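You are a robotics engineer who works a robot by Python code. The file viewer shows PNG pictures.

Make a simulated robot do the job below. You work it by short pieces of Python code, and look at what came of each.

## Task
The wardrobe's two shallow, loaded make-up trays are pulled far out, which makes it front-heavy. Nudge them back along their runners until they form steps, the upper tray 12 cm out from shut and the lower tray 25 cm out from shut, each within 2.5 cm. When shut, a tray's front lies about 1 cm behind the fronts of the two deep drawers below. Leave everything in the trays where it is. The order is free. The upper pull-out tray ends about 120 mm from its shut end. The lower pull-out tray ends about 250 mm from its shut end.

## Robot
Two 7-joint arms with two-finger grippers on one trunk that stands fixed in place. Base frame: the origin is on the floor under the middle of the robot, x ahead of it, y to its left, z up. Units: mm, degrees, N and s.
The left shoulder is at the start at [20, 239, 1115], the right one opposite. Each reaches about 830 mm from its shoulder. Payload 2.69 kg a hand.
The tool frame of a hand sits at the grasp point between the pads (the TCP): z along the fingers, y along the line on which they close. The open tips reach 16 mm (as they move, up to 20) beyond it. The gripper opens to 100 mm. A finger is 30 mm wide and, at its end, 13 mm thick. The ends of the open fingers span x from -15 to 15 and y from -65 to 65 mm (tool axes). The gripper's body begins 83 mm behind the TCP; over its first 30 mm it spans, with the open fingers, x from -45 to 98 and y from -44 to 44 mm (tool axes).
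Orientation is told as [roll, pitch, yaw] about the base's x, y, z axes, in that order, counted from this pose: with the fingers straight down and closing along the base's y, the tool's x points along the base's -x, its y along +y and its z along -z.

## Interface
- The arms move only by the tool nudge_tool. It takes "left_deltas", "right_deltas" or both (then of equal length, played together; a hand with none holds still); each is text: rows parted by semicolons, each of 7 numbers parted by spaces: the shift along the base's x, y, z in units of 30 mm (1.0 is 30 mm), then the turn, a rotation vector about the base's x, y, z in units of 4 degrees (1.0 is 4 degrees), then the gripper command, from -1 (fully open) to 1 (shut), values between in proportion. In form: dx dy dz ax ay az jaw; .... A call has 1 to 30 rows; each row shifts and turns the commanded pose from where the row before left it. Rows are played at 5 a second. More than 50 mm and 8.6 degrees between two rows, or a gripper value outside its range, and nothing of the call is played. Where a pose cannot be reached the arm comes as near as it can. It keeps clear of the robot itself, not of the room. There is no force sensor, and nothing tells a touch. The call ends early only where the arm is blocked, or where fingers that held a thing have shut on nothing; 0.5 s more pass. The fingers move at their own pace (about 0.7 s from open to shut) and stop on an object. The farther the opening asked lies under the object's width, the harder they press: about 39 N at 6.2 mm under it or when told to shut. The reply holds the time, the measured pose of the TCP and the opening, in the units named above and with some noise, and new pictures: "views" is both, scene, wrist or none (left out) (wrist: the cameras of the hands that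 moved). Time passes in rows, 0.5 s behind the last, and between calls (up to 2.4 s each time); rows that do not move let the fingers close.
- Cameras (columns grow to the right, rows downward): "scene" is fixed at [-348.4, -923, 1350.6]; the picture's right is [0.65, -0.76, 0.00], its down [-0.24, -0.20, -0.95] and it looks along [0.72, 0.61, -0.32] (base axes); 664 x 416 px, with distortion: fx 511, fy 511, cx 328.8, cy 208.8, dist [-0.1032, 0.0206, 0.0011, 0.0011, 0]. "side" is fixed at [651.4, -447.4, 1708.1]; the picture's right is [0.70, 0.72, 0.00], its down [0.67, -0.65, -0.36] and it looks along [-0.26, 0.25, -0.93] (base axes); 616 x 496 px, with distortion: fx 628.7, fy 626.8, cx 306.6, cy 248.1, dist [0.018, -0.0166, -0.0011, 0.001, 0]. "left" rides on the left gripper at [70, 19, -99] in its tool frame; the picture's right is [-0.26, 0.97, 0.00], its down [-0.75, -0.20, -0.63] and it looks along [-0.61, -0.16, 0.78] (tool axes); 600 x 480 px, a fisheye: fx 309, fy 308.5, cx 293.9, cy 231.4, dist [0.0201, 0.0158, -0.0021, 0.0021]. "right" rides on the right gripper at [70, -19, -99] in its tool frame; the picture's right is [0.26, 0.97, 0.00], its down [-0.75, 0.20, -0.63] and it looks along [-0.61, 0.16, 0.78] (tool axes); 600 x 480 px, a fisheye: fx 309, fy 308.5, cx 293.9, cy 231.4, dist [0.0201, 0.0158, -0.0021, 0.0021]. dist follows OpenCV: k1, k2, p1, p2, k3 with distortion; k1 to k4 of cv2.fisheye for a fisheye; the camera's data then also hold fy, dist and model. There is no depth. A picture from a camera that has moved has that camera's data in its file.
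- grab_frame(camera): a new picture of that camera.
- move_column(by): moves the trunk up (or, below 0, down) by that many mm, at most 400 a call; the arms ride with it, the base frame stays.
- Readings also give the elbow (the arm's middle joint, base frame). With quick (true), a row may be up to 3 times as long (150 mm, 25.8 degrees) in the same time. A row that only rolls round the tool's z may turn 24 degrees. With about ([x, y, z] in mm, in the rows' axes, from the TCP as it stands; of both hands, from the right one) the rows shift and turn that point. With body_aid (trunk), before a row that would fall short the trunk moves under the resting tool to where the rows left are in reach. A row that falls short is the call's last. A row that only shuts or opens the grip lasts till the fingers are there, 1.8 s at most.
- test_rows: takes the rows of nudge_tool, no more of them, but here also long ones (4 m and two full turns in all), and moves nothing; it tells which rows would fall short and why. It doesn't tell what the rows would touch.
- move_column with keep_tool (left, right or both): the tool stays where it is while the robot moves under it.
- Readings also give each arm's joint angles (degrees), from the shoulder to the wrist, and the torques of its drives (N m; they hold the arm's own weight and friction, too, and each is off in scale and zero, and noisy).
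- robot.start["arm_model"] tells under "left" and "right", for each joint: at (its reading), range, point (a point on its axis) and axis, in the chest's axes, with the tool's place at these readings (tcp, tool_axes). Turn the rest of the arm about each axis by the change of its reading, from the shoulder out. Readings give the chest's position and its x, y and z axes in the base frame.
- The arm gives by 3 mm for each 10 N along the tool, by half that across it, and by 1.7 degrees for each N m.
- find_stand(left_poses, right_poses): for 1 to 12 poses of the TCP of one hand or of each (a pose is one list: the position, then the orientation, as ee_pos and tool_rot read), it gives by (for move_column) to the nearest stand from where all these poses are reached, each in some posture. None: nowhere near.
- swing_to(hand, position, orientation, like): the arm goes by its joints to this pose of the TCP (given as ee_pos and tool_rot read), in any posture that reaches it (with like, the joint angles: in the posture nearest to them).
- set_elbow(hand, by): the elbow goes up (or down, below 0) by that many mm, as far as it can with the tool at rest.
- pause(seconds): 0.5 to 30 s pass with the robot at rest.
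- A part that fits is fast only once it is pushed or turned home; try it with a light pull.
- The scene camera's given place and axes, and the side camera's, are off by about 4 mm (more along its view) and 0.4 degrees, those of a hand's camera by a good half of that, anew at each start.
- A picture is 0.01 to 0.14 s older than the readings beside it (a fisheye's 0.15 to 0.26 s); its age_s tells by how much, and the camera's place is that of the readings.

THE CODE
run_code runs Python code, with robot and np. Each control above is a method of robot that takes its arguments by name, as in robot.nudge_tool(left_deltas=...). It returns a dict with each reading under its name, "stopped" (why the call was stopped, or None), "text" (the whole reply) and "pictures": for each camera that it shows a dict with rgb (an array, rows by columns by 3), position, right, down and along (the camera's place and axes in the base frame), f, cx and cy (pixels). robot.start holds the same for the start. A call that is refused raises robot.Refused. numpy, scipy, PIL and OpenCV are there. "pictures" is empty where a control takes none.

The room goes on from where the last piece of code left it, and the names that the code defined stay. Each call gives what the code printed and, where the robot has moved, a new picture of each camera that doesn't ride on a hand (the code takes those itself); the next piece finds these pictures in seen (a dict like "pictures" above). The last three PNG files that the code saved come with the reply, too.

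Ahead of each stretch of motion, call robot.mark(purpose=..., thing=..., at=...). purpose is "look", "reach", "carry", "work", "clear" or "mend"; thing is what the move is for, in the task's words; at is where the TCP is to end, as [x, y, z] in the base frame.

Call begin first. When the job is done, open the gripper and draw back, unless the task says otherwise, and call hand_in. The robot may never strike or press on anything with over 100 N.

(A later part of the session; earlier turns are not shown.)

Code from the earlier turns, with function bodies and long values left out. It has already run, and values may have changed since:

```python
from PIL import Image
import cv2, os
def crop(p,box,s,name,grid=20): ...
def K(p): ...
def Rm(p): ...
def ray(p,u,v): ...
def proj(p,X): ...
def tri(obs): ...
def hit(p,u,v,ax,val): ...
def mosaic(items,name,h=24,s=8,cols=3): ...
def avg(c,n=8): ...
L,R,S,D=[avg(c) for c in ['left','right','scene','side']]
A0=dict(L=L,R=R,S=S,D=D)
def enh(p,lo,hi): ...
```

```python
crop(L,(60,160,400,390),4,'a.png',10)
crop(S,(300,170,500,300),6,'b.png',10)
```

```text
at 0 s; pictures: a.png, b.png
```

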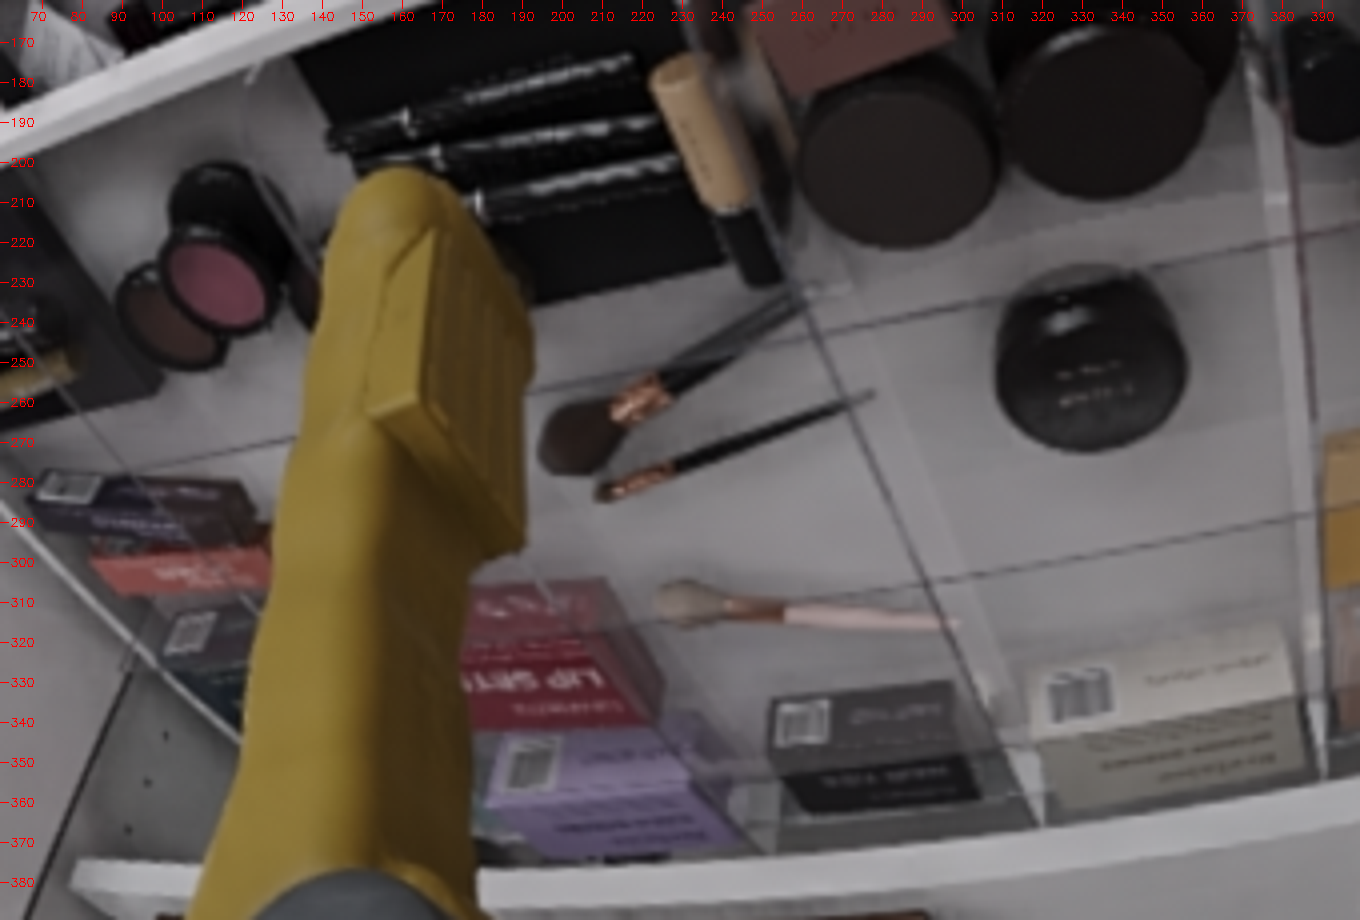

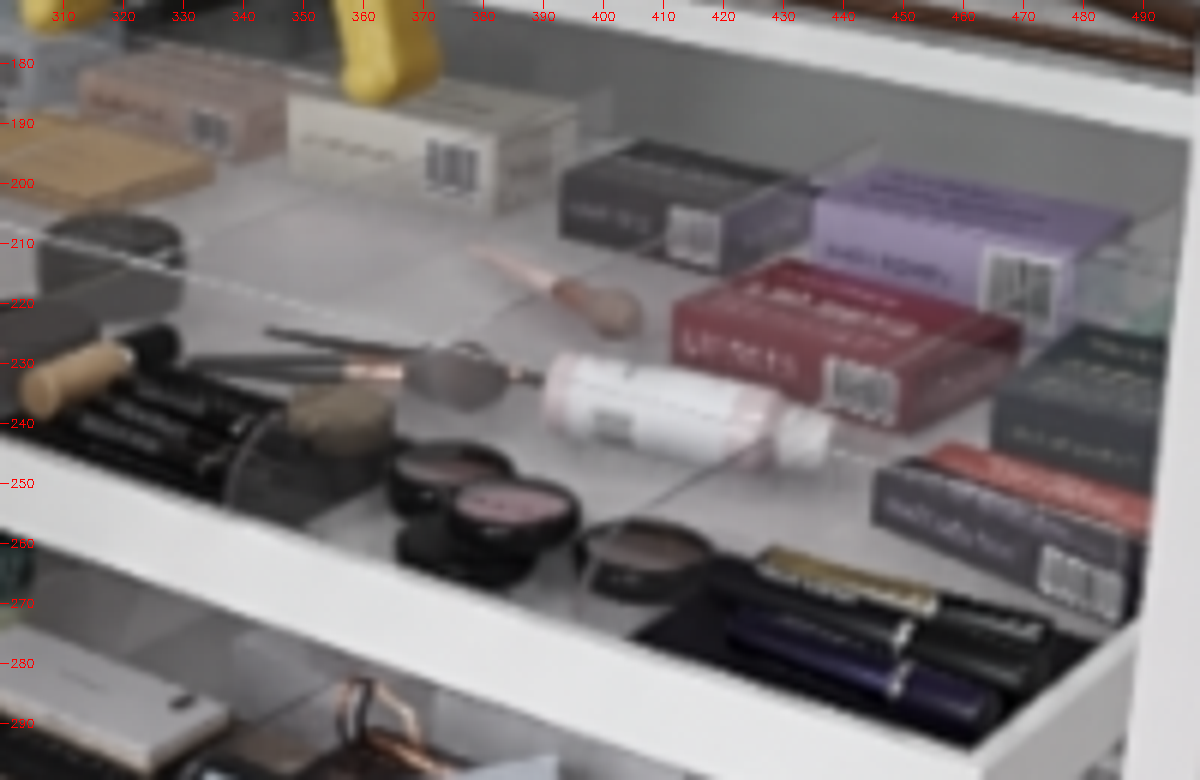

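```python
from scipy.optimize import least_squares
from scipy.spatial.transform import Rotation as Rot
def adj(p,d):
    q={k:v for k,v in p.items()}
    R0=Rm(p); u,s,vt=np.linalg.svd(R0); R0=u@vt
    Rn=Rot.from_rotvec(np.radians(d[3:6])).as_matrix()@R0
    q['right'],q['down'],q['along']=Rn; q['position']=p['position']+R0.T@d[:3]; return q
free={
'pink':dict(D=(319.5,361.5),R=(292.5,259.9),L=(113.75,230.75),S=(385,253.3)),
'brush':dict(D=(506,318.8),R=(378.3,314.9),L=(278.7,257.8),S=(343.5,224.7)),
'bblack':dict(R=(305.5,361.3),L=(260.3,340),S=(415.2,208.8)),
'bcream':dict(R=(358.1,367.5),L=(329.5,333),S=(374.8,197.3)),
'bpurple':dict(R=(238.9,356.7),L=(192.5,350.3),S=(469.7,217.2)),
'bred':dict(R=(250.7,324.5),S=(443,234.5)),
'bdp':dict(R=(178.7,272.1),L=(76.5,281.3),S=(479.5,266.8)),
'led':dict(S=(255.8,100),R=(569.5,432.5),D=(434.5,1.2)),
'screw':dict(R=(379,47),D=(279.5,263)),
'hole':dict(S=(257,154.2),L=(568,294.8),R=(504,382)),
}
M0=dict(psi=0,au=460,al=420,bl=380,br=-566,zu=895,zl=768,h=35,t=10,ts=8,ash=800,sbl=390,sbr=-575,zs=1015,hs=18)
def W(m,a,b,z):
    c,s=np.cos(np.radians(m['psi'])),np.sin(np.radians(m['psi']))
    return np.array([c*a-s*b,s*a+c*b,z])
def struct(m):
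    g=lambda *x:W(m,*x); e=type('E',(),m)
    return [
    (g(e.au+e.t,e.bl-e.ts,e.zu),dict(L=(580.3,80.6),R=(570.3,282.5),D=(593.3,24.4))),
    (g(e.au,e.bl,e.zu),dict(L=(585.3,74),R=(574.3,280.3),D=(592.5,18))),
    (g(e.au,e.bl,e.zu-e.h),dict(L=(568.5,67.5),R=(567,270.8))),
    (g(e.au+e.t,e.br+e.ts,e.zu),dict(L=(9,224.2),D=(143.3,443.7),S=(461,294.8))),
    (g(e.au,e.br,e.zu),dict(L=(3.6,221.5),D=(134,443.5),S=(463,297.3))),
    (g(e.au,e.br,e.zu-e.h),dict(L=(14.5,210.3),S=(462,314.3))),
    (g(e.al+e.t,e.bl-e.ts,e.zl),dict(L=(524.5,35.5),R=(553.6,237.6))),
    (g(e.al,e.bl,e.zl),dict(L=(528.8,30.3),R=(557.6,236))),
    (g(e.al+e.t,e.br+e.ts,e.zl),dict(L=(36,171.4),R=(181,134.6))),
    (g(e.al,e.br,e.zl),dict(L=(31,169),R=(176.8,128.7),S=(447.5,364.7),D=(138.5,429.5))),
    (g(e.al,e.br,e.zl-e.h),dict(L=(40,161),R=(183,122.2),S=(446.5,379.5))),
    (g(e.ash,e.sbl,e.zs),dict(L=(587.5,308.6),R=(515.7,393),S=(251.3,141.7))),
    (g(e.ash,e.sbl,e.zs-e.hs),dict(L=(582.3,300.4),R=(513.5,387.4),S=(251.5,146.3))),
    (g(e.ash,e.sbr,e.zs),dict(L=(76.6,381))),
    (g(e.ash,e.sbr,e.zs-e.hs),dict(L=(79,374))),
    ]
mk=list(M0); ck='LRSD'; fk=list(free)
sig={'L':[2.5]*3+[.25]*3,'R':[2.5]*3+[.25]*3,'S':[4,4,6,.4,.4,.4],'D':[4,4,6,.4,.4,.4]}
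def unpack(x):
    m=dict(zip(mk,x)); i=len(mk); cd={c:x[i+6*j:i+6*j+6] for j,c in enumerate(ck)}; i+=24
    return m,cd,x[i:].reshape(-1,3)
def res(x,verbose=False):
    m,cd,X=unpack(x); C={c:adj(A0[c],cd[c]) for c in ck}; r=[]
    for Xi,o in struct(m)+list(zip(X,free.values())):
        rr={c:proj(C[c],Xi)[0]-uv for c,uv in o.items()}
        if verbose: print(Xi.round(1),{c:v.round(1).tolist() for c,v in rr.items()})
        for v in rr.values(): r+=list(v/0.6)
    for c in ck: r+=list(cd[c]/sig[c])
    return np.array(r)
x0=np.r_[[M0[k] for k in mk],np.zeros(24),np.ravel([tri([(A0[c],*uv) for c,uv in o.items()])[0] for o in free.values()])]
sol=least_squares(res,x0,loss='soft_l1',x_scale='jac')
res(sol.x,True); m,cd,X=unpack(sol.x)
sd=np.sqrt(np.diag(np.linalg.inv(sol.jac.T@sol.jac)))
print({k:(round(m[k],2),round(s,2)) for k,s in zip(mk,sd)}); print({c:v.round(2) for c,v in cd.items()})
C={c:adj(A0[c],cd[c]) for c in ck}
print('foot',hit(C['S'],261.5,394.5,2,0))
for b in [m['bl']-5,m['bl'],m['sbl']]: print('drawer corner',hit(C['S'],263.2,319.8,1,W(m,800,b,0)[1]))
```

```text
[472.1 357.5 895.4] {'L': [-0.2, -0.0], 'R': [0.1, -0.1], 'D': [0.2, 0.0]}
[463.3 366.5 895.4] {'L': [0.1, -0.1], 'R': [-0.0, 0.0], 'D': [-0.2, 0.1]}
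[463.3 366.5 861.2] {'L': [-0.4, 0.0], 'R': [0.1, -0.1]}
[ 471.7 -558.7  895.4] {'L': [-0.3, 0.1], 'D': [0.2, 0.1], 'S': [-0.1, -0.1]}
[ 462.9 -567.7  895.4] {'L': [0.1, 0.1], 'D': [-0.7, 0.2], 'S': [0.1, 0.5]}
[ 462.9 -567.7  861.2] {'L': [-0.1, 0.3], 'S': [-0.4, -0.5]}
[432.2 357.5 768.4] {'L': [0.2, 0.3], 'R': [0.2, 0.1]}
[423.3 366.5 768.4] {'L': [0.2, -0.1], 'R': [-0.2, -0.1]}
[ 431.8 -558.7  768.4] {'L': [-0.4, -0.3], 'R': [0.2, -0.2]}
[ 422.9 -567.7  768.4] {'L': [0.1, -0.0], 'R': [-0.1, 0.1], 'S': [0.3, 0.1], 'D': [0.4, -0.5]}
[ 422.9 -567.7  734.2] {'L': [0.7, 0.1], 'R': [-0.3, 0.0], 'S': [-0.1, 0.1]}
[ 789.5  379.4 1031. ] {'L': [0.0, -0.2], 'R': [-0.2, -0.1], 'S': [-0.1, -0.4]}
[ 789.5  379.4 1013.7] {'L': [-0.1, -0.0], 'R': [-0.1, 0.2], 'S': [-0.0, -0.0]}
[ 789.1 -583.2 1031. ] {'L': [-0.2, 0.0]}
[ 789.1 -583.2 1013.7] {'L': [0.2, 0.0]}
[ 550.3 -331.8  892.3] {'D': [-0.3, 0.0], 'R': [0.2, 0.5], 'L': [0.1, -0.1], 'S': [0.0, 0.3]}
[ 683.4 -106.2  872.4] {'D': [0.2, -0.2], 'R': [-0.1, 0.1], 'L': [-0.2, -0.2], 'S': [0.2, 0.0]}
[ 889.7 -208.1  887.3] {'R': [0.1, 0.0], 'L': [-0.0, -0.1], 'S': [0.1, -0.0]}
[890.7 -63.5 892.8] {'R': [0.1, 0.2], 'L': [-0.1, 0.0], 'S': [0.0, 0.3]}
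[ 897.  -374.   894.9] {'R': [-0.2, -0.0], 'L': [0.0, 0.4], 'S': [-0.4, 0.4]}
[ 763.1 -366.2  884.1] {'R': [0.1, -0.2], 'S': [0.2, -0.2]}
[ 642.7 -520.4  882.4] {'R': [-0.1, -0.2], 'L': [0.2, -0.3], 'S': [0.1, -0.5]}
[ 424.1  -60.4 1229.8] {'S': [-0.0, -0.1], 'R': [0.0, -0.0], 'D': [0.0, 0.1]}
[ 210.3 -123.   184.1] {'R': [0.1, 0.0], 'D': [-0.1, 0.1]}
[814.3 380.5 981.5] {'S': [0.1, 0.1], 'L': [0.0, 0.1], 'R': [0.1, -0.0]}
{'psi': (np.float64(-0.02), np.float64(0.16)), 'au': (np.float64(463.1), np.float64(3.4)), 'al': (np.float64(423.17), np.float64(3.5)), 'bl': (np.float64(366.65), np.float64(3.94)), 'br': (np.float64(-567.48), np.float64(2.55)), 'zu': (np.float64(895.36), np.float64(3.93)), 'zl': (np.float64(768.37), np.float64(4.31)), 'h': (np.float64(34.21), np.float64(0.8)), 't': (np.float64(8.83), np.float64(0.47)), 'ts': (np.float64(8.96), np.float64(0.56)), 'ash': (np.float64(789.38), np.float64(6.5)), 'sbl': (np.float64(379.75), np.float64(6.16)), 'sbr': (np.float64(-582.86), np.float64(7.76)), 'zs': (np.float64(1031.0), np.float64(4.61)), 'hs': (np.float64(17.28), np.float64(1.08))}
{'L': array([ 0.22, -0.91,  6.27,  0.07,  0.04,  0.23]), 'R': array([ 1.36,  1.17, -7.16,  0.17, -0.23,  0.04]), 'S': array([ 0.15, -1.06, -0.6 , -0.14, -0.1 , -0.26]), 'D': array([-1.89,  2.65,  1.72,  0.34,  0.1 , -0.2 ])}
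foot [775.4 385.6   0. ]
drawer corner [786.5 361.3 351.7]
drawer corner [790.9 366.3 347.8]
drawer corner [802.5 379.4 337.6]
at 0 s; pictures: none, as the robot has not moved
```

```python
def fmt(rows): return '; '.join(' '.join(f'{v:.4f}' for v in r) for r in rows)
def seg(dp,dr,jaw): return list(np.array(dp)/30)+list(np.array(dr)/4)+[jaw]
p0=np.array(robot.start['right_ee_pos'])
for y,th in [(-170,45),(-220,45),(-120,45),(-170,35)]:
    wp=[p0,[418,y,880],[655,y,880],[400,y,880],[370,y,820],[375,y,753],[525,y,753]]
    wp=np.array(wp,float); d=np.diff(wp,axis=0)
    rows=[seg(d[0],[0,-th,0],1)]+[seg(x,[0,0,0],1) for x in d[1:]]
    r=robot.test_rows(right_deltas=fmt(rows)); print(y,th,r['text'])
print(r.keys())
# door edge and lower tray contents
print('door bottom corner',hit(C['R'],215,24,2,60))
print('lash box top',tri([(C['S'],334,298),(C['R'],345,190)]),tri([(C['S'],373,314),(C['R'],285,174)]))
print('palette mark',tri([(C['S'],330,286.5),(C['R'],361.8,214.8)]))
```

```text
-170 45 every row is in reach
-220 45 every row is in reach
-120 45 right hand would fall short: row 1, 2 (row 1: the arm would meet the robot's body; short by 315.0 mm and 34.0 degrees; another posture of the arm reaches the last pose; with body_aid the robot looks for a place from which the rows are in reach)
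-170 35 every row is in reach
dict_keys(['stopped', 'text', 'every row is in reach', 'pictures'])
door bottom corner [ 283.3 -687.2   60. ]
lash box top (array([ 454.1, -262.1,  795.4]), [array([ 0.4, -0. ]), array([ 0.5, -0.2])]) (array([ 452.3, -370.8,  794.3]), [array([-0.1,  0. ]), array([-0.1,  0.1])])
palette mark (array([ 499.6, -210.9,  790.1]), [array([ 0., -0.]), array([ 0., -0.])])
at 0 s; pictures: scene, side
```

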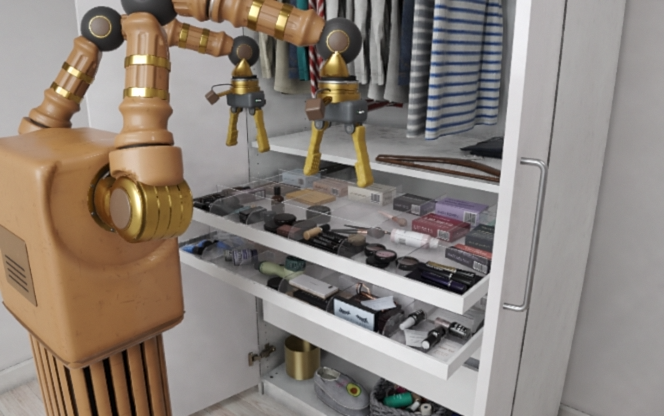

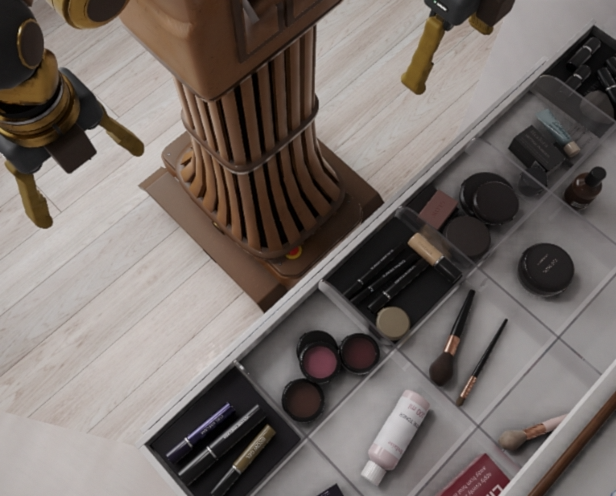

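```python
def ease(n): 
    t=np.linspace(0,1,n+1); return np.diff((1-np.cos(np.pi*t))/2)
cmd=p0.copy()
tgt=np.array([418,-225,880.])
rows=[seg((tgt-cmd)*w,np.array([-0.2,-45.5,0.1])*w,min(1,-1+2*(i+1)/7)) for i,w in enumerate(ease(14))]
t=robot.test_rows(right_deltas=fmt(rows)); print(t['text'])
if t['every row is in reach']:
    robot.mark(purpose='reach',thing='upper pull-out tray',at=tgt.tolist())
    r=robot.nudge_tool(right_deltas=fmt(rows),views='wrist'); cmd=tgt.copy(); print(r['text'])
    R1=avg('right',4); Image.fromarray(R1['rgb']).resize((1200,960),Image.LANCZOS).save('a.png')
```

```text
every row is in reach
at 0 s; pictures: scene, side
```

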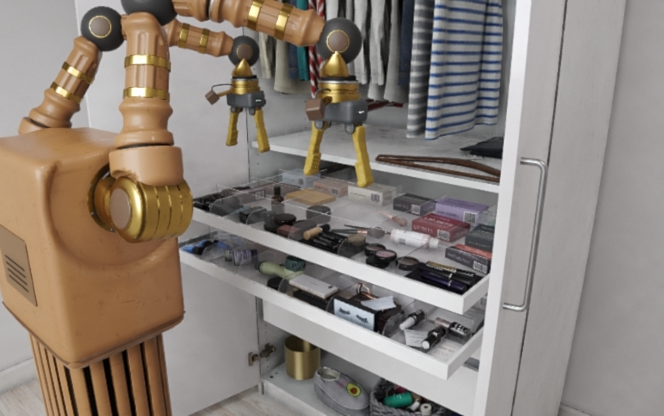

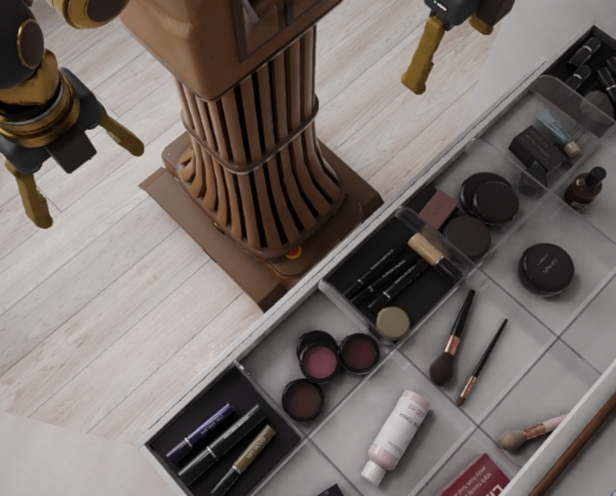

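```python
robot.mark(purpose='reach',thing='upper pull-out tray',at=tgt.tolist())
r=robot.nudge_tool(right_deltas=fmt(rows),views='wrist'); cmd=tgt.copy(); print(r['text'])
R1=avg('right',4); Image.fromarray(R1['rgb']).resize((1200,960),Image.LANCZOS).save('a.png')
```

```text
t: 4.2
left_ee_pos: [430.6, -14.4, 1126.7]
left_tool_rot: [0.2, 0.2, -0.1]
left_grip_width: 99.9
left_joint angles: [155.9, -11.3, 34.0, 79.4, -5.5, -73.9, 36.8]
left_joint torques: [11.53, 8.59, 1.39, -4.42, 0.06, -0.08, 0.01]
left_elbow: [171.1, 157.5, 1389.6]
right_ee_pos: [417.2, -224.5, 881.0]
right_tool_rot: [0.0, -45.0, 0.2]
right_grip_width: 0.3
right_joint angles: [128.6, 34.1, 21.7, 143.8, 19.8, 61.8, -46.0]
right_joint torques: [9.55, -1.72, 2.93, -0.22, -0.84, 0.68, 0.1]
right_elbow: [249.2, -411.9, 1267.1]
right joints allow a turn about the tool's z of: [270.0, -120.0]
trunk travel left (down, up): [-341.0, 349.0]
chest position: [19.7, -1.0, 1114.7]
chest axes: [[0.9999, -0.0001, -0.0172], [0.0001, 1.0, 0.0001], [0.0172, -0.0001, 0.9999]]
right [0. 0. 0.] [0. 0. 0.] [ 298.5 -242.3  899.5] [ 0.9795  0.1629 -0.1188]
at 4 s; pictures: scene, side, a.png
```

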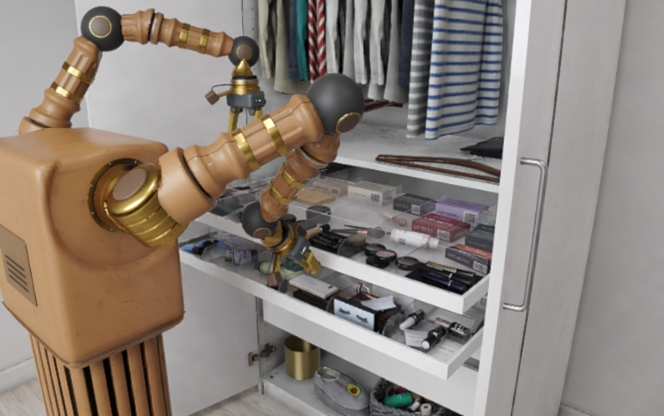

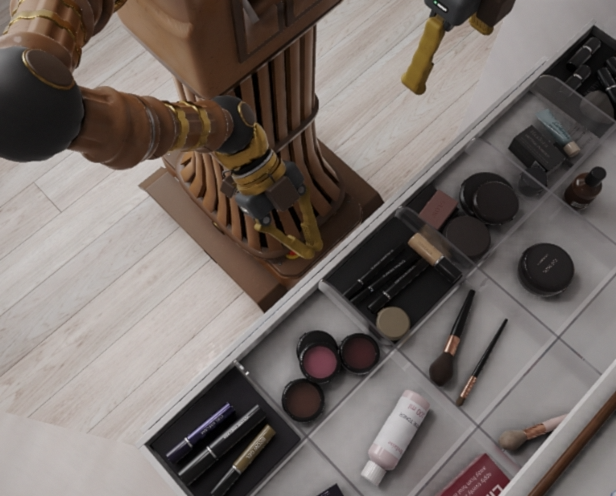

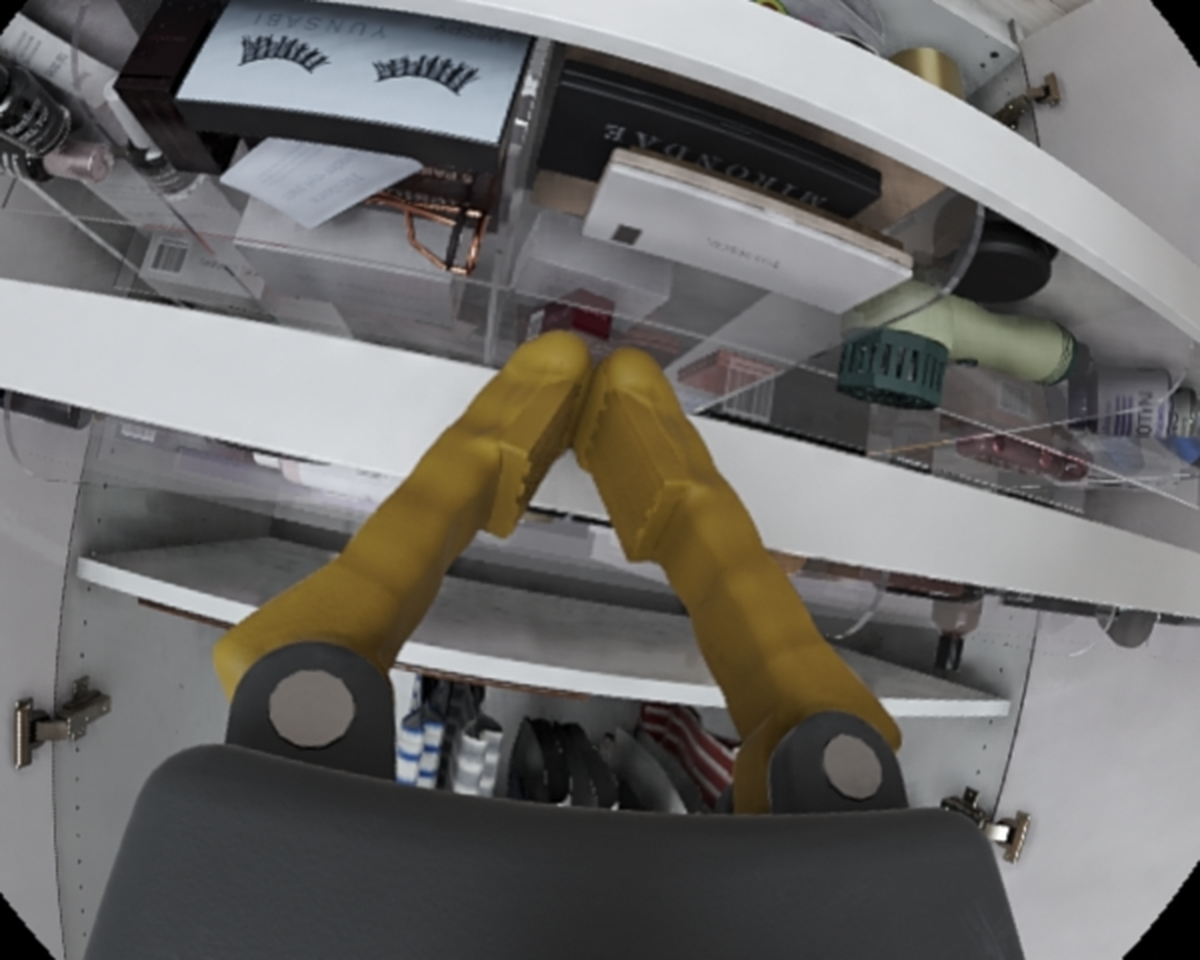

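```python
S1=avg('scene',4); D1=avg('side',4)
def overlay(p,lines,name,s=2,box=None):
    a=np.array(Image.fromarray(p['rgb']).resize((p['rgb'].shape[1]*s,p['rgb'].shape[0]*s),Image.BICUBIC))
    for A,B in lines:
        for u,v in proj(p,np.linspace(A,B,40)):
            if abs(u)<2000 and abs(v)<2000: cv2.circle(a,(int((u+.5)*s),int((v+.5)*s)),1,(255,0,0),-1)
    im=Image.fromarray(a)
    if box: im=im.crop([b*s for b in box])
    im.save(name)
def front(m,a,z,h,bl=None,br=None):
    bl=m['bl'] if bl is None else bl; br=m['br'] if br is None else br
    return [(W(m,a,bl,zz),W(m,a,br,zz)) for zz in (z,z-h)]
lines=front(m,m['au'],m['zu'],m['h'])+front(m,m['al'],m['zl'],m['h'])+front(m,m['ash'],m['zs'],m['hs'],m['sbl'],m['sbr'])
overlay(adj(R1,cd['R']),lines,'a.png')
mosaic([(D1,305,252),(S1,312,266),(R1,500,353),(R1,44,284),(R1,500,26),(R1,314,117)],'b.png')
for nm,p in [('raw',R1),('adj',adj(R1,cd['R']))]:
    print(nm,hit(p,200,174,0,463),hit(p,200,238,0,463))
```

```text
scene [0. 0. 0.] [0. 0. 0.] [-348.4 -923.  1350.6] [ 0.7244  0.6131 -0.3152]
side [0. 0. 0.] [0. 0. 0.] [ 651.4 -447.4 1708.1] [-0.2616  0.254  -0.9311]
raw [ 463.  -271.6  859.2] [ 463.  -263.7  893.2]
adj [ 463.  -271.7  859.6] [ 463.  -263.4  895. ]
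at 4 s; pictures: a.png, b.png
```

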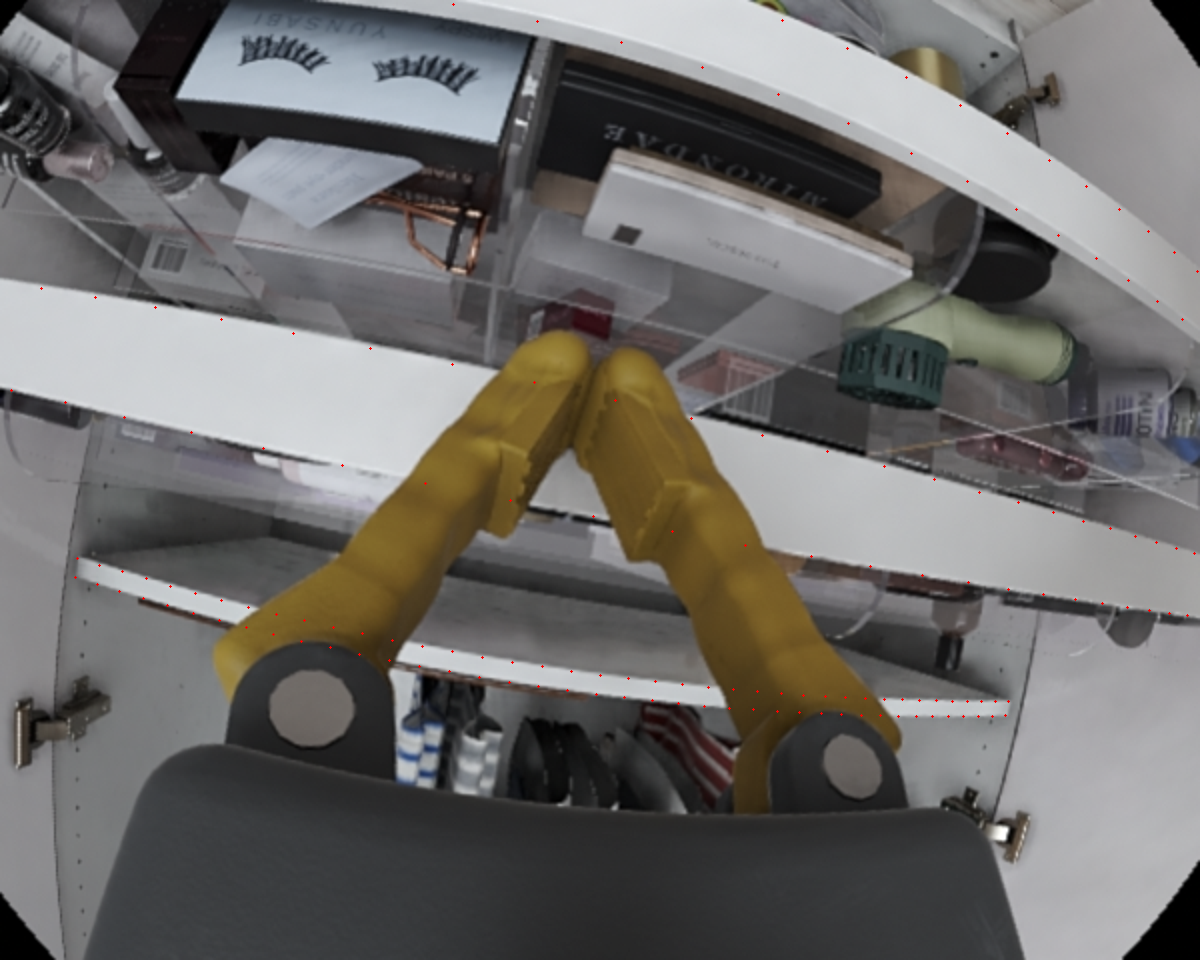

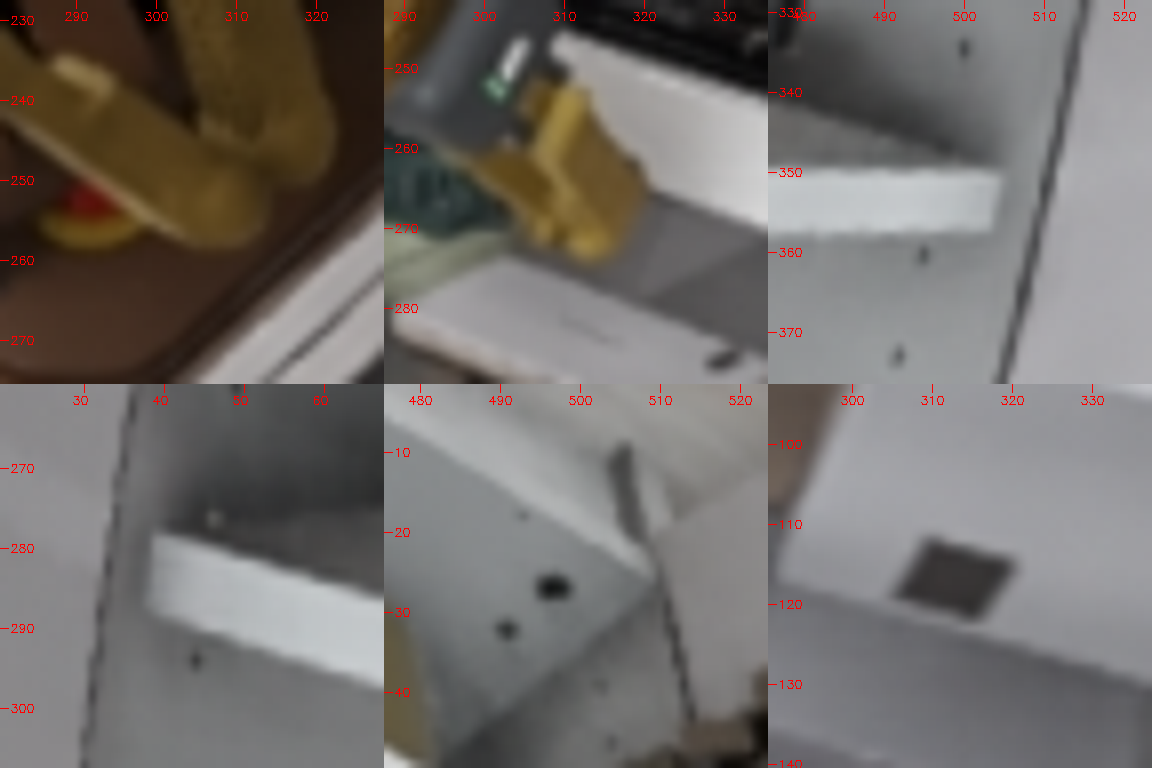

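```python
tip=hit(C['D'],312.7,256.2,2,876); print('tip',tip, hit(C['D'],320.8,248.3,2,876))
off=float(np.clip(tip[0]-417.5,18,25)); print(off)
tgt=np.array([678-off,-225,880.])
w=np.array([4,6,6,5,4,4,5,7,9]+[11]*15+[9,7,5,3,1],float); w/=w.sum()
rows=[seg((tgt-cmd)*x,[0,0,0],1) for x in w]
t=robot.test_rows(right_deltas=fmt(rows)); print(t['text'])
assert t['text'].startswith('every row')
robot.mark(purpose='work',thing='upper pull-out tray',at=tgt.tolist())
r=robot.nudge_tool(right_deltas=fmt(rows),views='wrist'); cmd=tgt.copy(); print(r['stopped'],r['text'])
R2=avg('right',4); S2=avg('scene',4); D2=avg('side',4); L2=avg('left',4)
lines=front(m,678,m['zu'],m['h'])+front(m,m['al'],m['zl'],m['h'])+front(m,m['ash'],m['zs'],m['hs'],m['sbl'],m['sbr'])
overlay(adj(R2,cd['R']),lines,'a.png'); overlay(adj(L2,cd['L']),lines,'b.png'); overlay(adj(D2,cd['D']),lines,'c.png')
```

```text
tip [ 436.1 -231.2  876. ] [ 435.6 -214.6  876. ]
18.600000000000023
every row is in reach
None t: 10.4
left_ee_pos: [430.3, -14.4, 1126.7]
left_tool_rot: [0.2, 0.2, -0.1]
left_grip_width: 99.9
left_joint angles: [155.9, -11.3, 34.0, 79.4, -5.5, -74.0, 36.8]
left_joint torques: [11.92, 8.97, 1.27, -4.73, 0.07, -0.17, -0.01]
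left_elbow: [171.1, 157.5, 1389.6]
right_ee_pos: [656.8, -223.9, 880.6]
right_tool_rot: [-0.1, -44.7, 0.5]
right_grip_width: 0.3
right_joint angles: [120.4, 14.5, 18.9, 89.5, 45.1, 20.5, -62.5]
right_joint torques: [15.95, -0.95, 2.52, -7.55, -0.59, 0.66, 0.05]
right_elbow: [302.8, -309.1, 1252.0]
right joints allow a turn about the tool's z of: [320.0, -220.0]
trunk travel left (down, up): [-341.0, 349.0]
chest position: [19.5, -1.0, 1114.1]
chest axes: [[0.9999, 0.0, -0.017], [0.0, 1.0, 0.0001], [0.017, -0.0001, 0.9999]]
right [0. 0. 0.] [0. 0. 0.] [ 537.5 -244.7  901.2] [ 0.9778  0.1681 -0.1249]
scene [0. 0. 0.] [0. 0. 0.] [-348.4 -923.  1350.6] [ 0.7244  0.6131 -0.3152]
side [0. 0. 0.] [0. 0. 0.] [ 651.4 -447.4 1708.1] [-0.2616  0.254  -0.9311]
left [0. 0. 0.] [0. 0. 0.] [ 360.     4.9 1225.5] [ 0.6072 -0.1596 -0.7784]
at 10 s; pictures: scene, side, a.png, b.png, c.png
```

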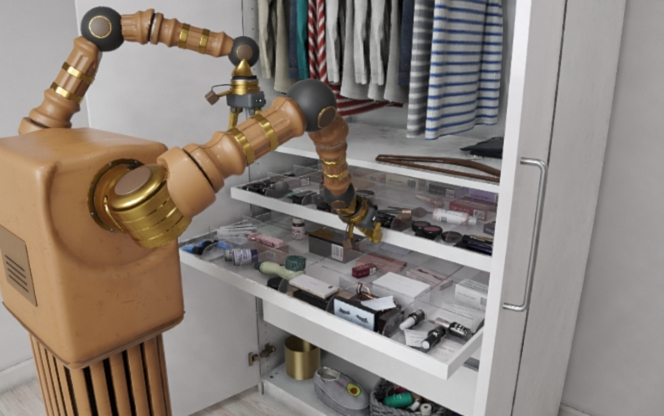

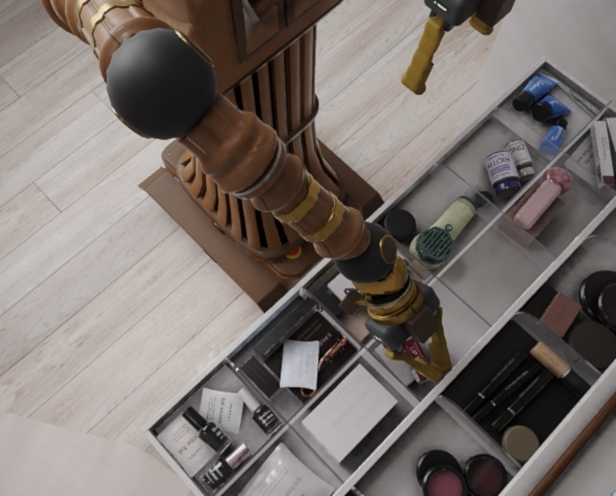

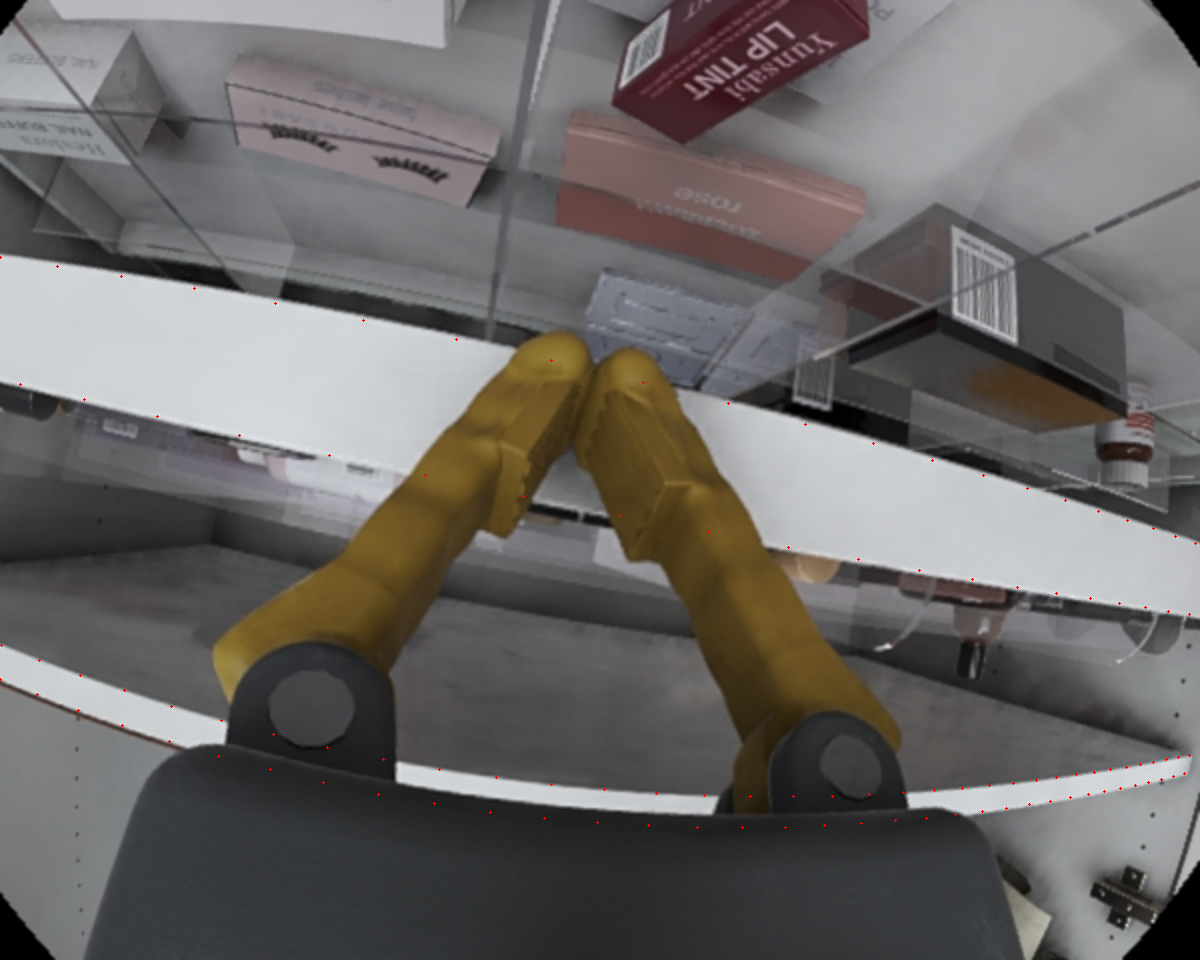

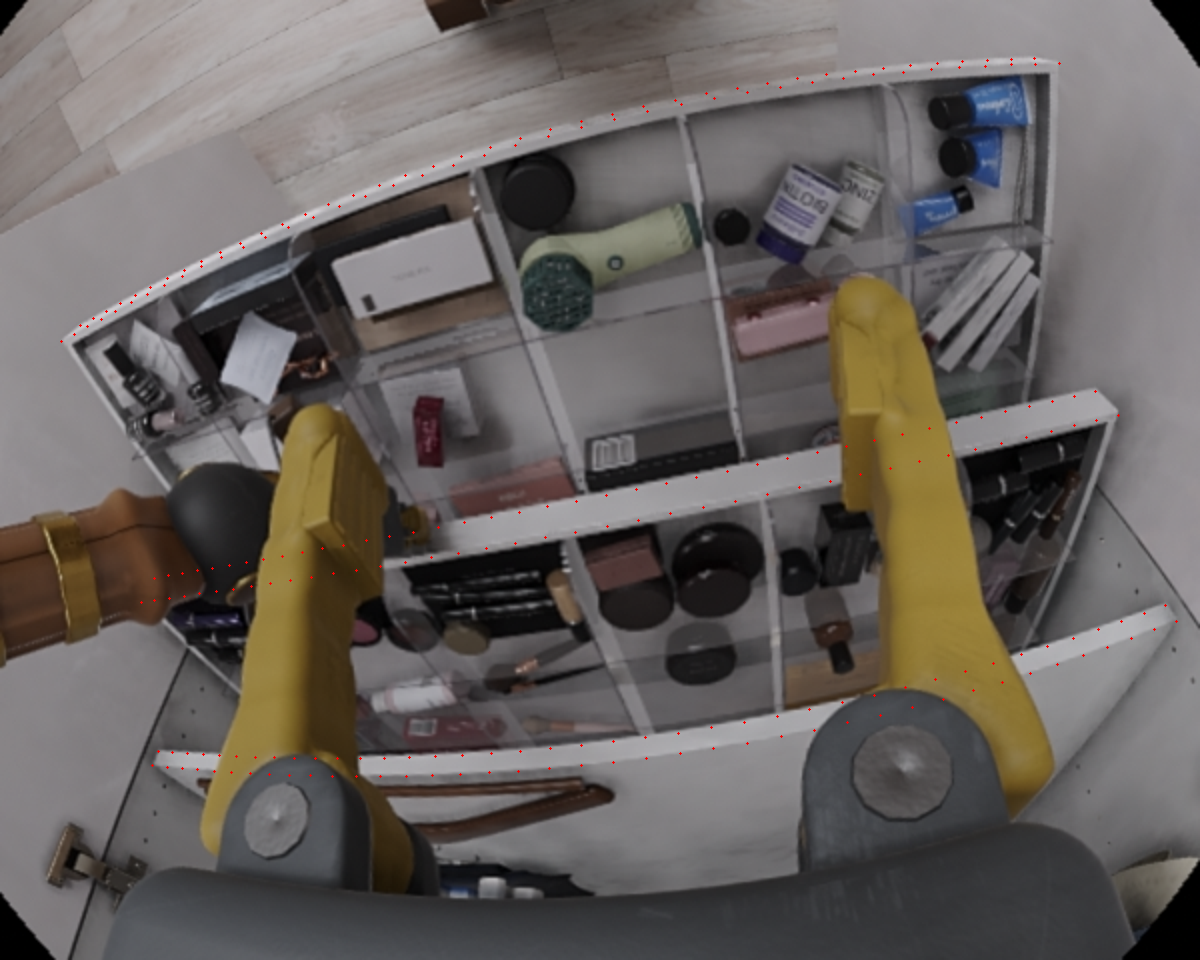

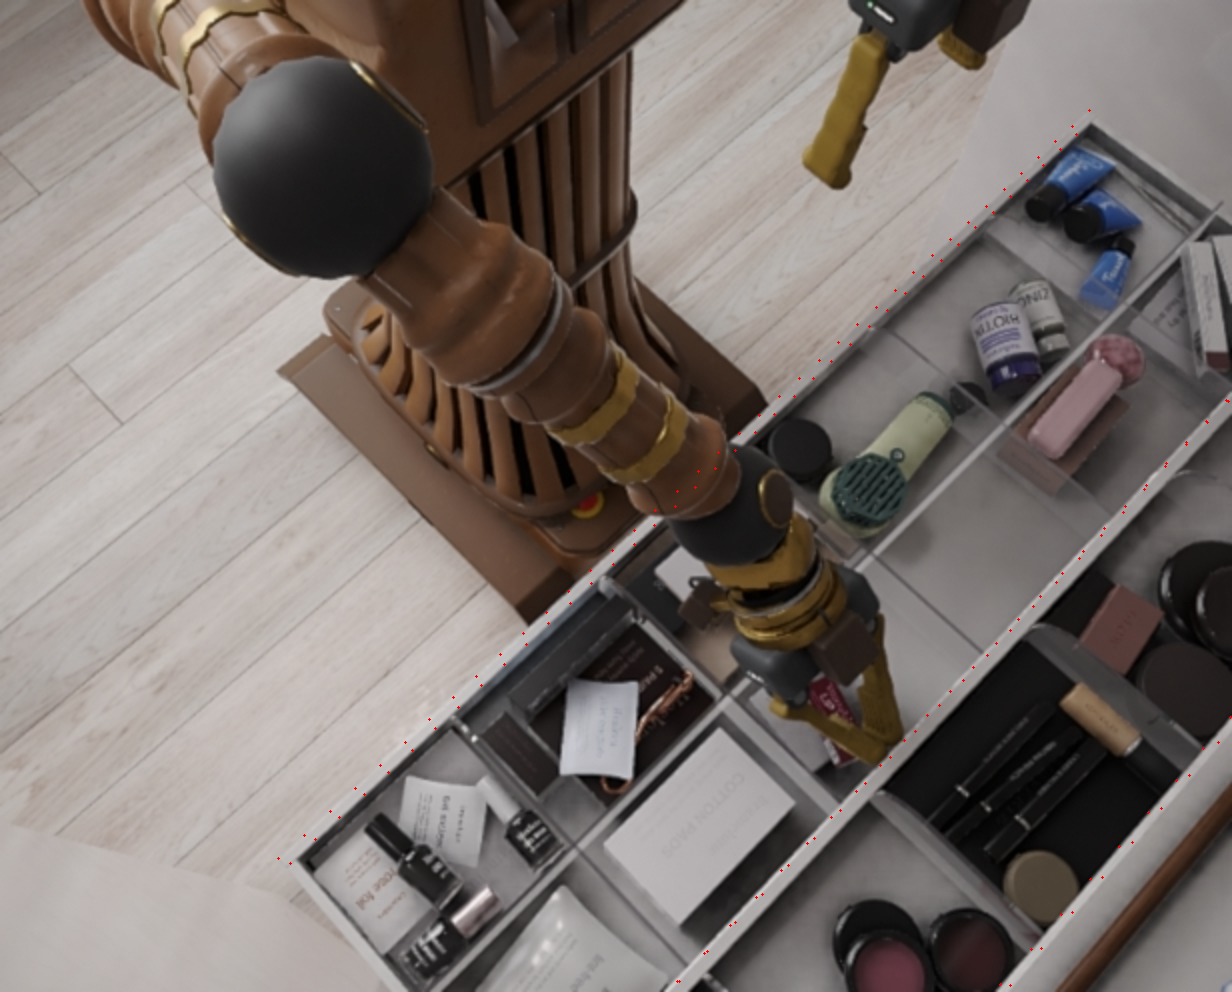

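```python
def bez(Pts,n):
    Pts=np.array(Pts,float); t=np.linspace(0,1,400)[:,None]
    B=(1-t)**3*Pts[0]+3*t*(1-t)**2*Pts[1]+3*t**2*(1-t)*Pts[2]+t**3*Pts[3]
    s=np.r_[0,np.cumsum(np.linalg.norm(np.diff(B,axis=0),axis=1))]; q=np.r_[0,np.cumsum(ease(n))]*s[-1]
    return np.c_[[np.interp(q,s,B[:,i]) for i in range(3)]].T
tgt=np.array([385,-225,754.])
path=bez([cmd,[450,-225,885],[360,-225,890],tgt],15); print(path.round())
rows=[seg(d,[0,0,0],1) for d in np.diff(path,axis=0)]
t=robot.test_rows(right_deltas=fmt(rows+[seg([148,0,0],[0,0,0],1)])); print(t['text'])
assert t['text'].startswith('every row')
robot.mark(purpose='reach',thing='lower pull-out tray',at=tgt.tolist())
r=robot.nudge_tool(right_deltas=fmt(rows),views='wrist'); cmd=tgt.copy(); print(r['stopped'],r['text'])
R3=avg('right',6); S3=avg('scene',4); D3=avg('side',4); L3=avg('left',4)
lines=front(m,677,m['zu'],m['h'])+front(m,m['al'],m['zl'],m['h'])+front(m,m['ash'],m['zs'],m['hs'],m['sbl'],m['sbr'])+front(m,789,349,0,364,-565)
overlay(adj(R3,cd['R']),lines,'a.png')
```

```text
[[ 659. -225.  880.]
 [ 655. -225.  880.]
 [ 644. -225.  880.]
 [ 624. -225.  881.]
 [ 599. -225.  881.]
 [ 568. -225.  882.]
 [ 533. -225.  882.]
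 [ 495. -225.  880.]
 [ 457. -225.  876.]
 [ 421. -225.  865.]
 [ 394. -225.  843.]
 [ 383. -225.  814.]
 [ 381. -225.  789.]
 [ 383. -225.  770.]
 [ 384. -225.  758.]
 [ 385. -225.  754.]]
every row is in reach
None t: 13.7
left_ee_pos: [430.6, -14.4, 1126.7]
left_tool_rot: [0.2, 0.2, -0.1]
left_grip_width: 99.9
left_joint angles: [155.9, -11.3, 34.0, 79.5, -5.5, -73.7, 36.8]
left_joint torques: [11.08, 7.66, 1.32, -4.72, 0.07, -0.12, 0.0]
left_elbow: [173.2, 158.5, 1393.8]
right_ee_pos: [385.0, -224.8, 754.7]
right_tool_rot: [-0.1, -44.8, 0.3]
right_grip_width: 0.3
right_joint angles: [100.0, 31.4, 21.9, 134.7, 1.2, 74.6, -38.2]
right_joint torques: [9.85, -0.8, 2.67, 1.7, -0.79, 0.56, 0.08]
right_elbow: [298.9, -395.3, 1136.7]
right joints allow a turn about the tool's z of: [300.0, -120.0]
trunk travel left (down, up): [-341.0, 349.0]
chest position: [19.5, -0.1, 1114.4]
chest axes: [[0.9999, 0.0, -0.0173], [0.0, 1.0, 0.0001], [0.0173, -0.0001, 0.9999]]
right [0. 0. 0.] [0. 0. 0.] [ 266.4 -244.7  774.5] [ 0.9786  0.166  -0.1218]
scene [0. 0. 0.] [0. 0. 0.] [-348.4 -923.  1350.6] [ 0.7244  0.6131 -0.3152]
side [0. 0. 0.] [0. 0. 0.] [ 651.4 -447.4 1708.1] [-0.2616  0.254  -0.9311]
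left [0. 0. 0.] [0. 0. 0.] [ 360.4    5.  1225.5] [ 0.6073 -0.1598 -0.7783]
at 14 s; pictures: scene, side, a.png
```

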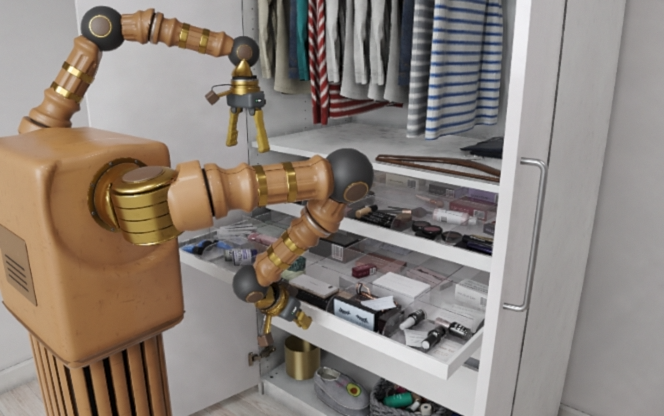

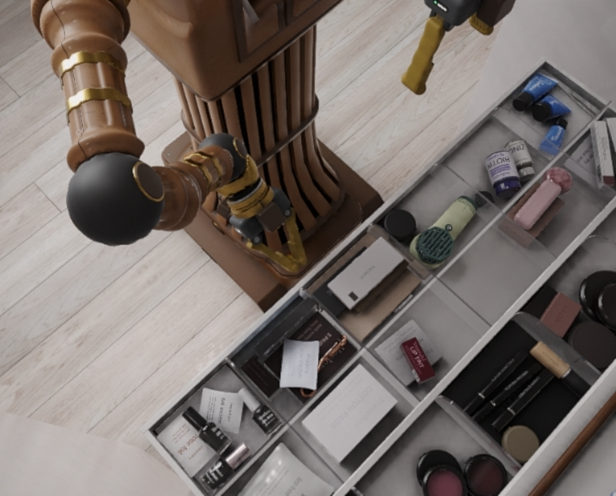

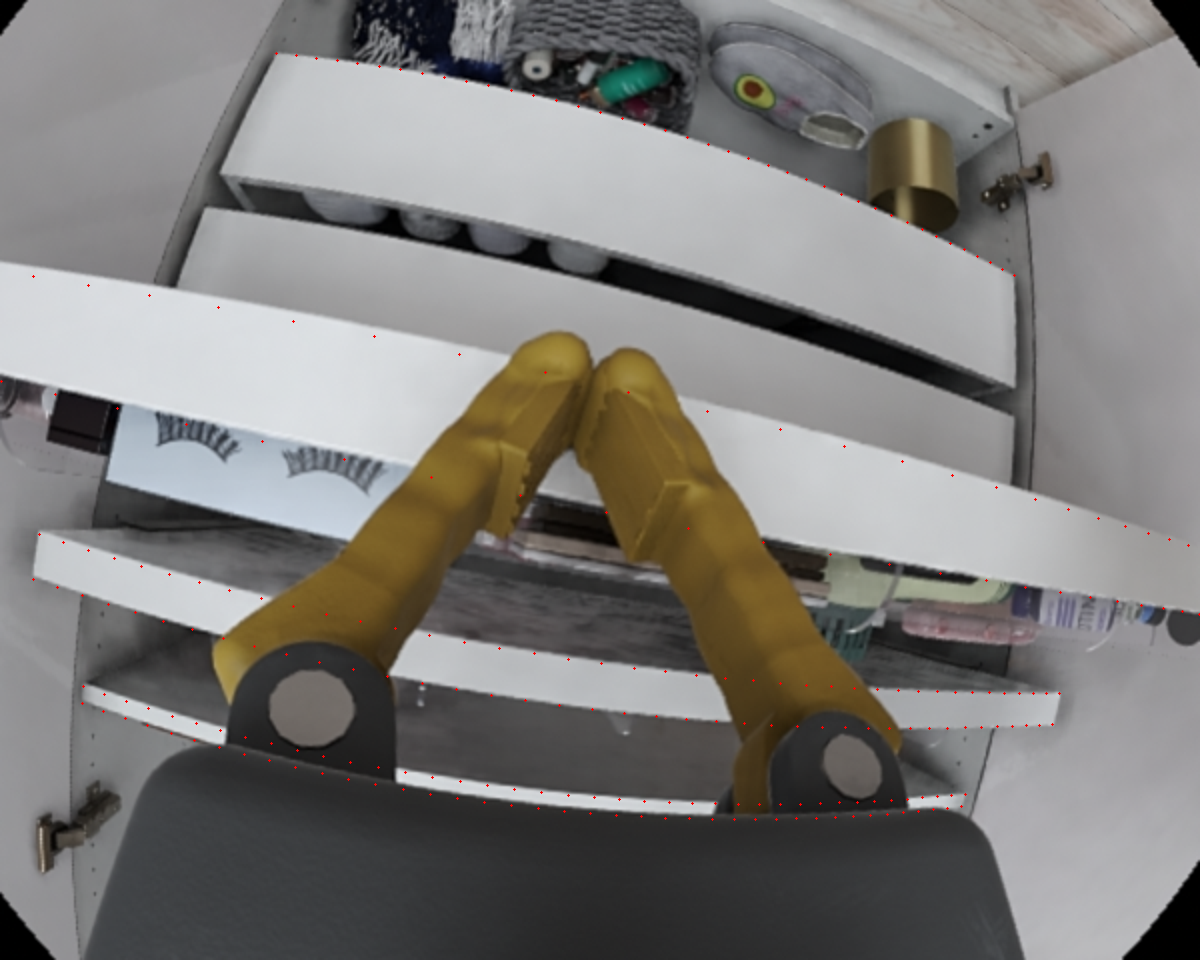

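```python
mosaic([(R3,138,28),(R3,112,88),(R3,103,104),(R3,506,138),(R3,506,198),(R3,24,276),(R3,527,354),(R3,495,62),(R3,378,46)],'a.png')
mosaic([(S3,353,390),(S3,425,392),(R3,268,32),(S2,232,192),(L3,553,202),(S3,470,365)],'b.png')
```

```text
at 14 s; pictures: a.png, b.png
```

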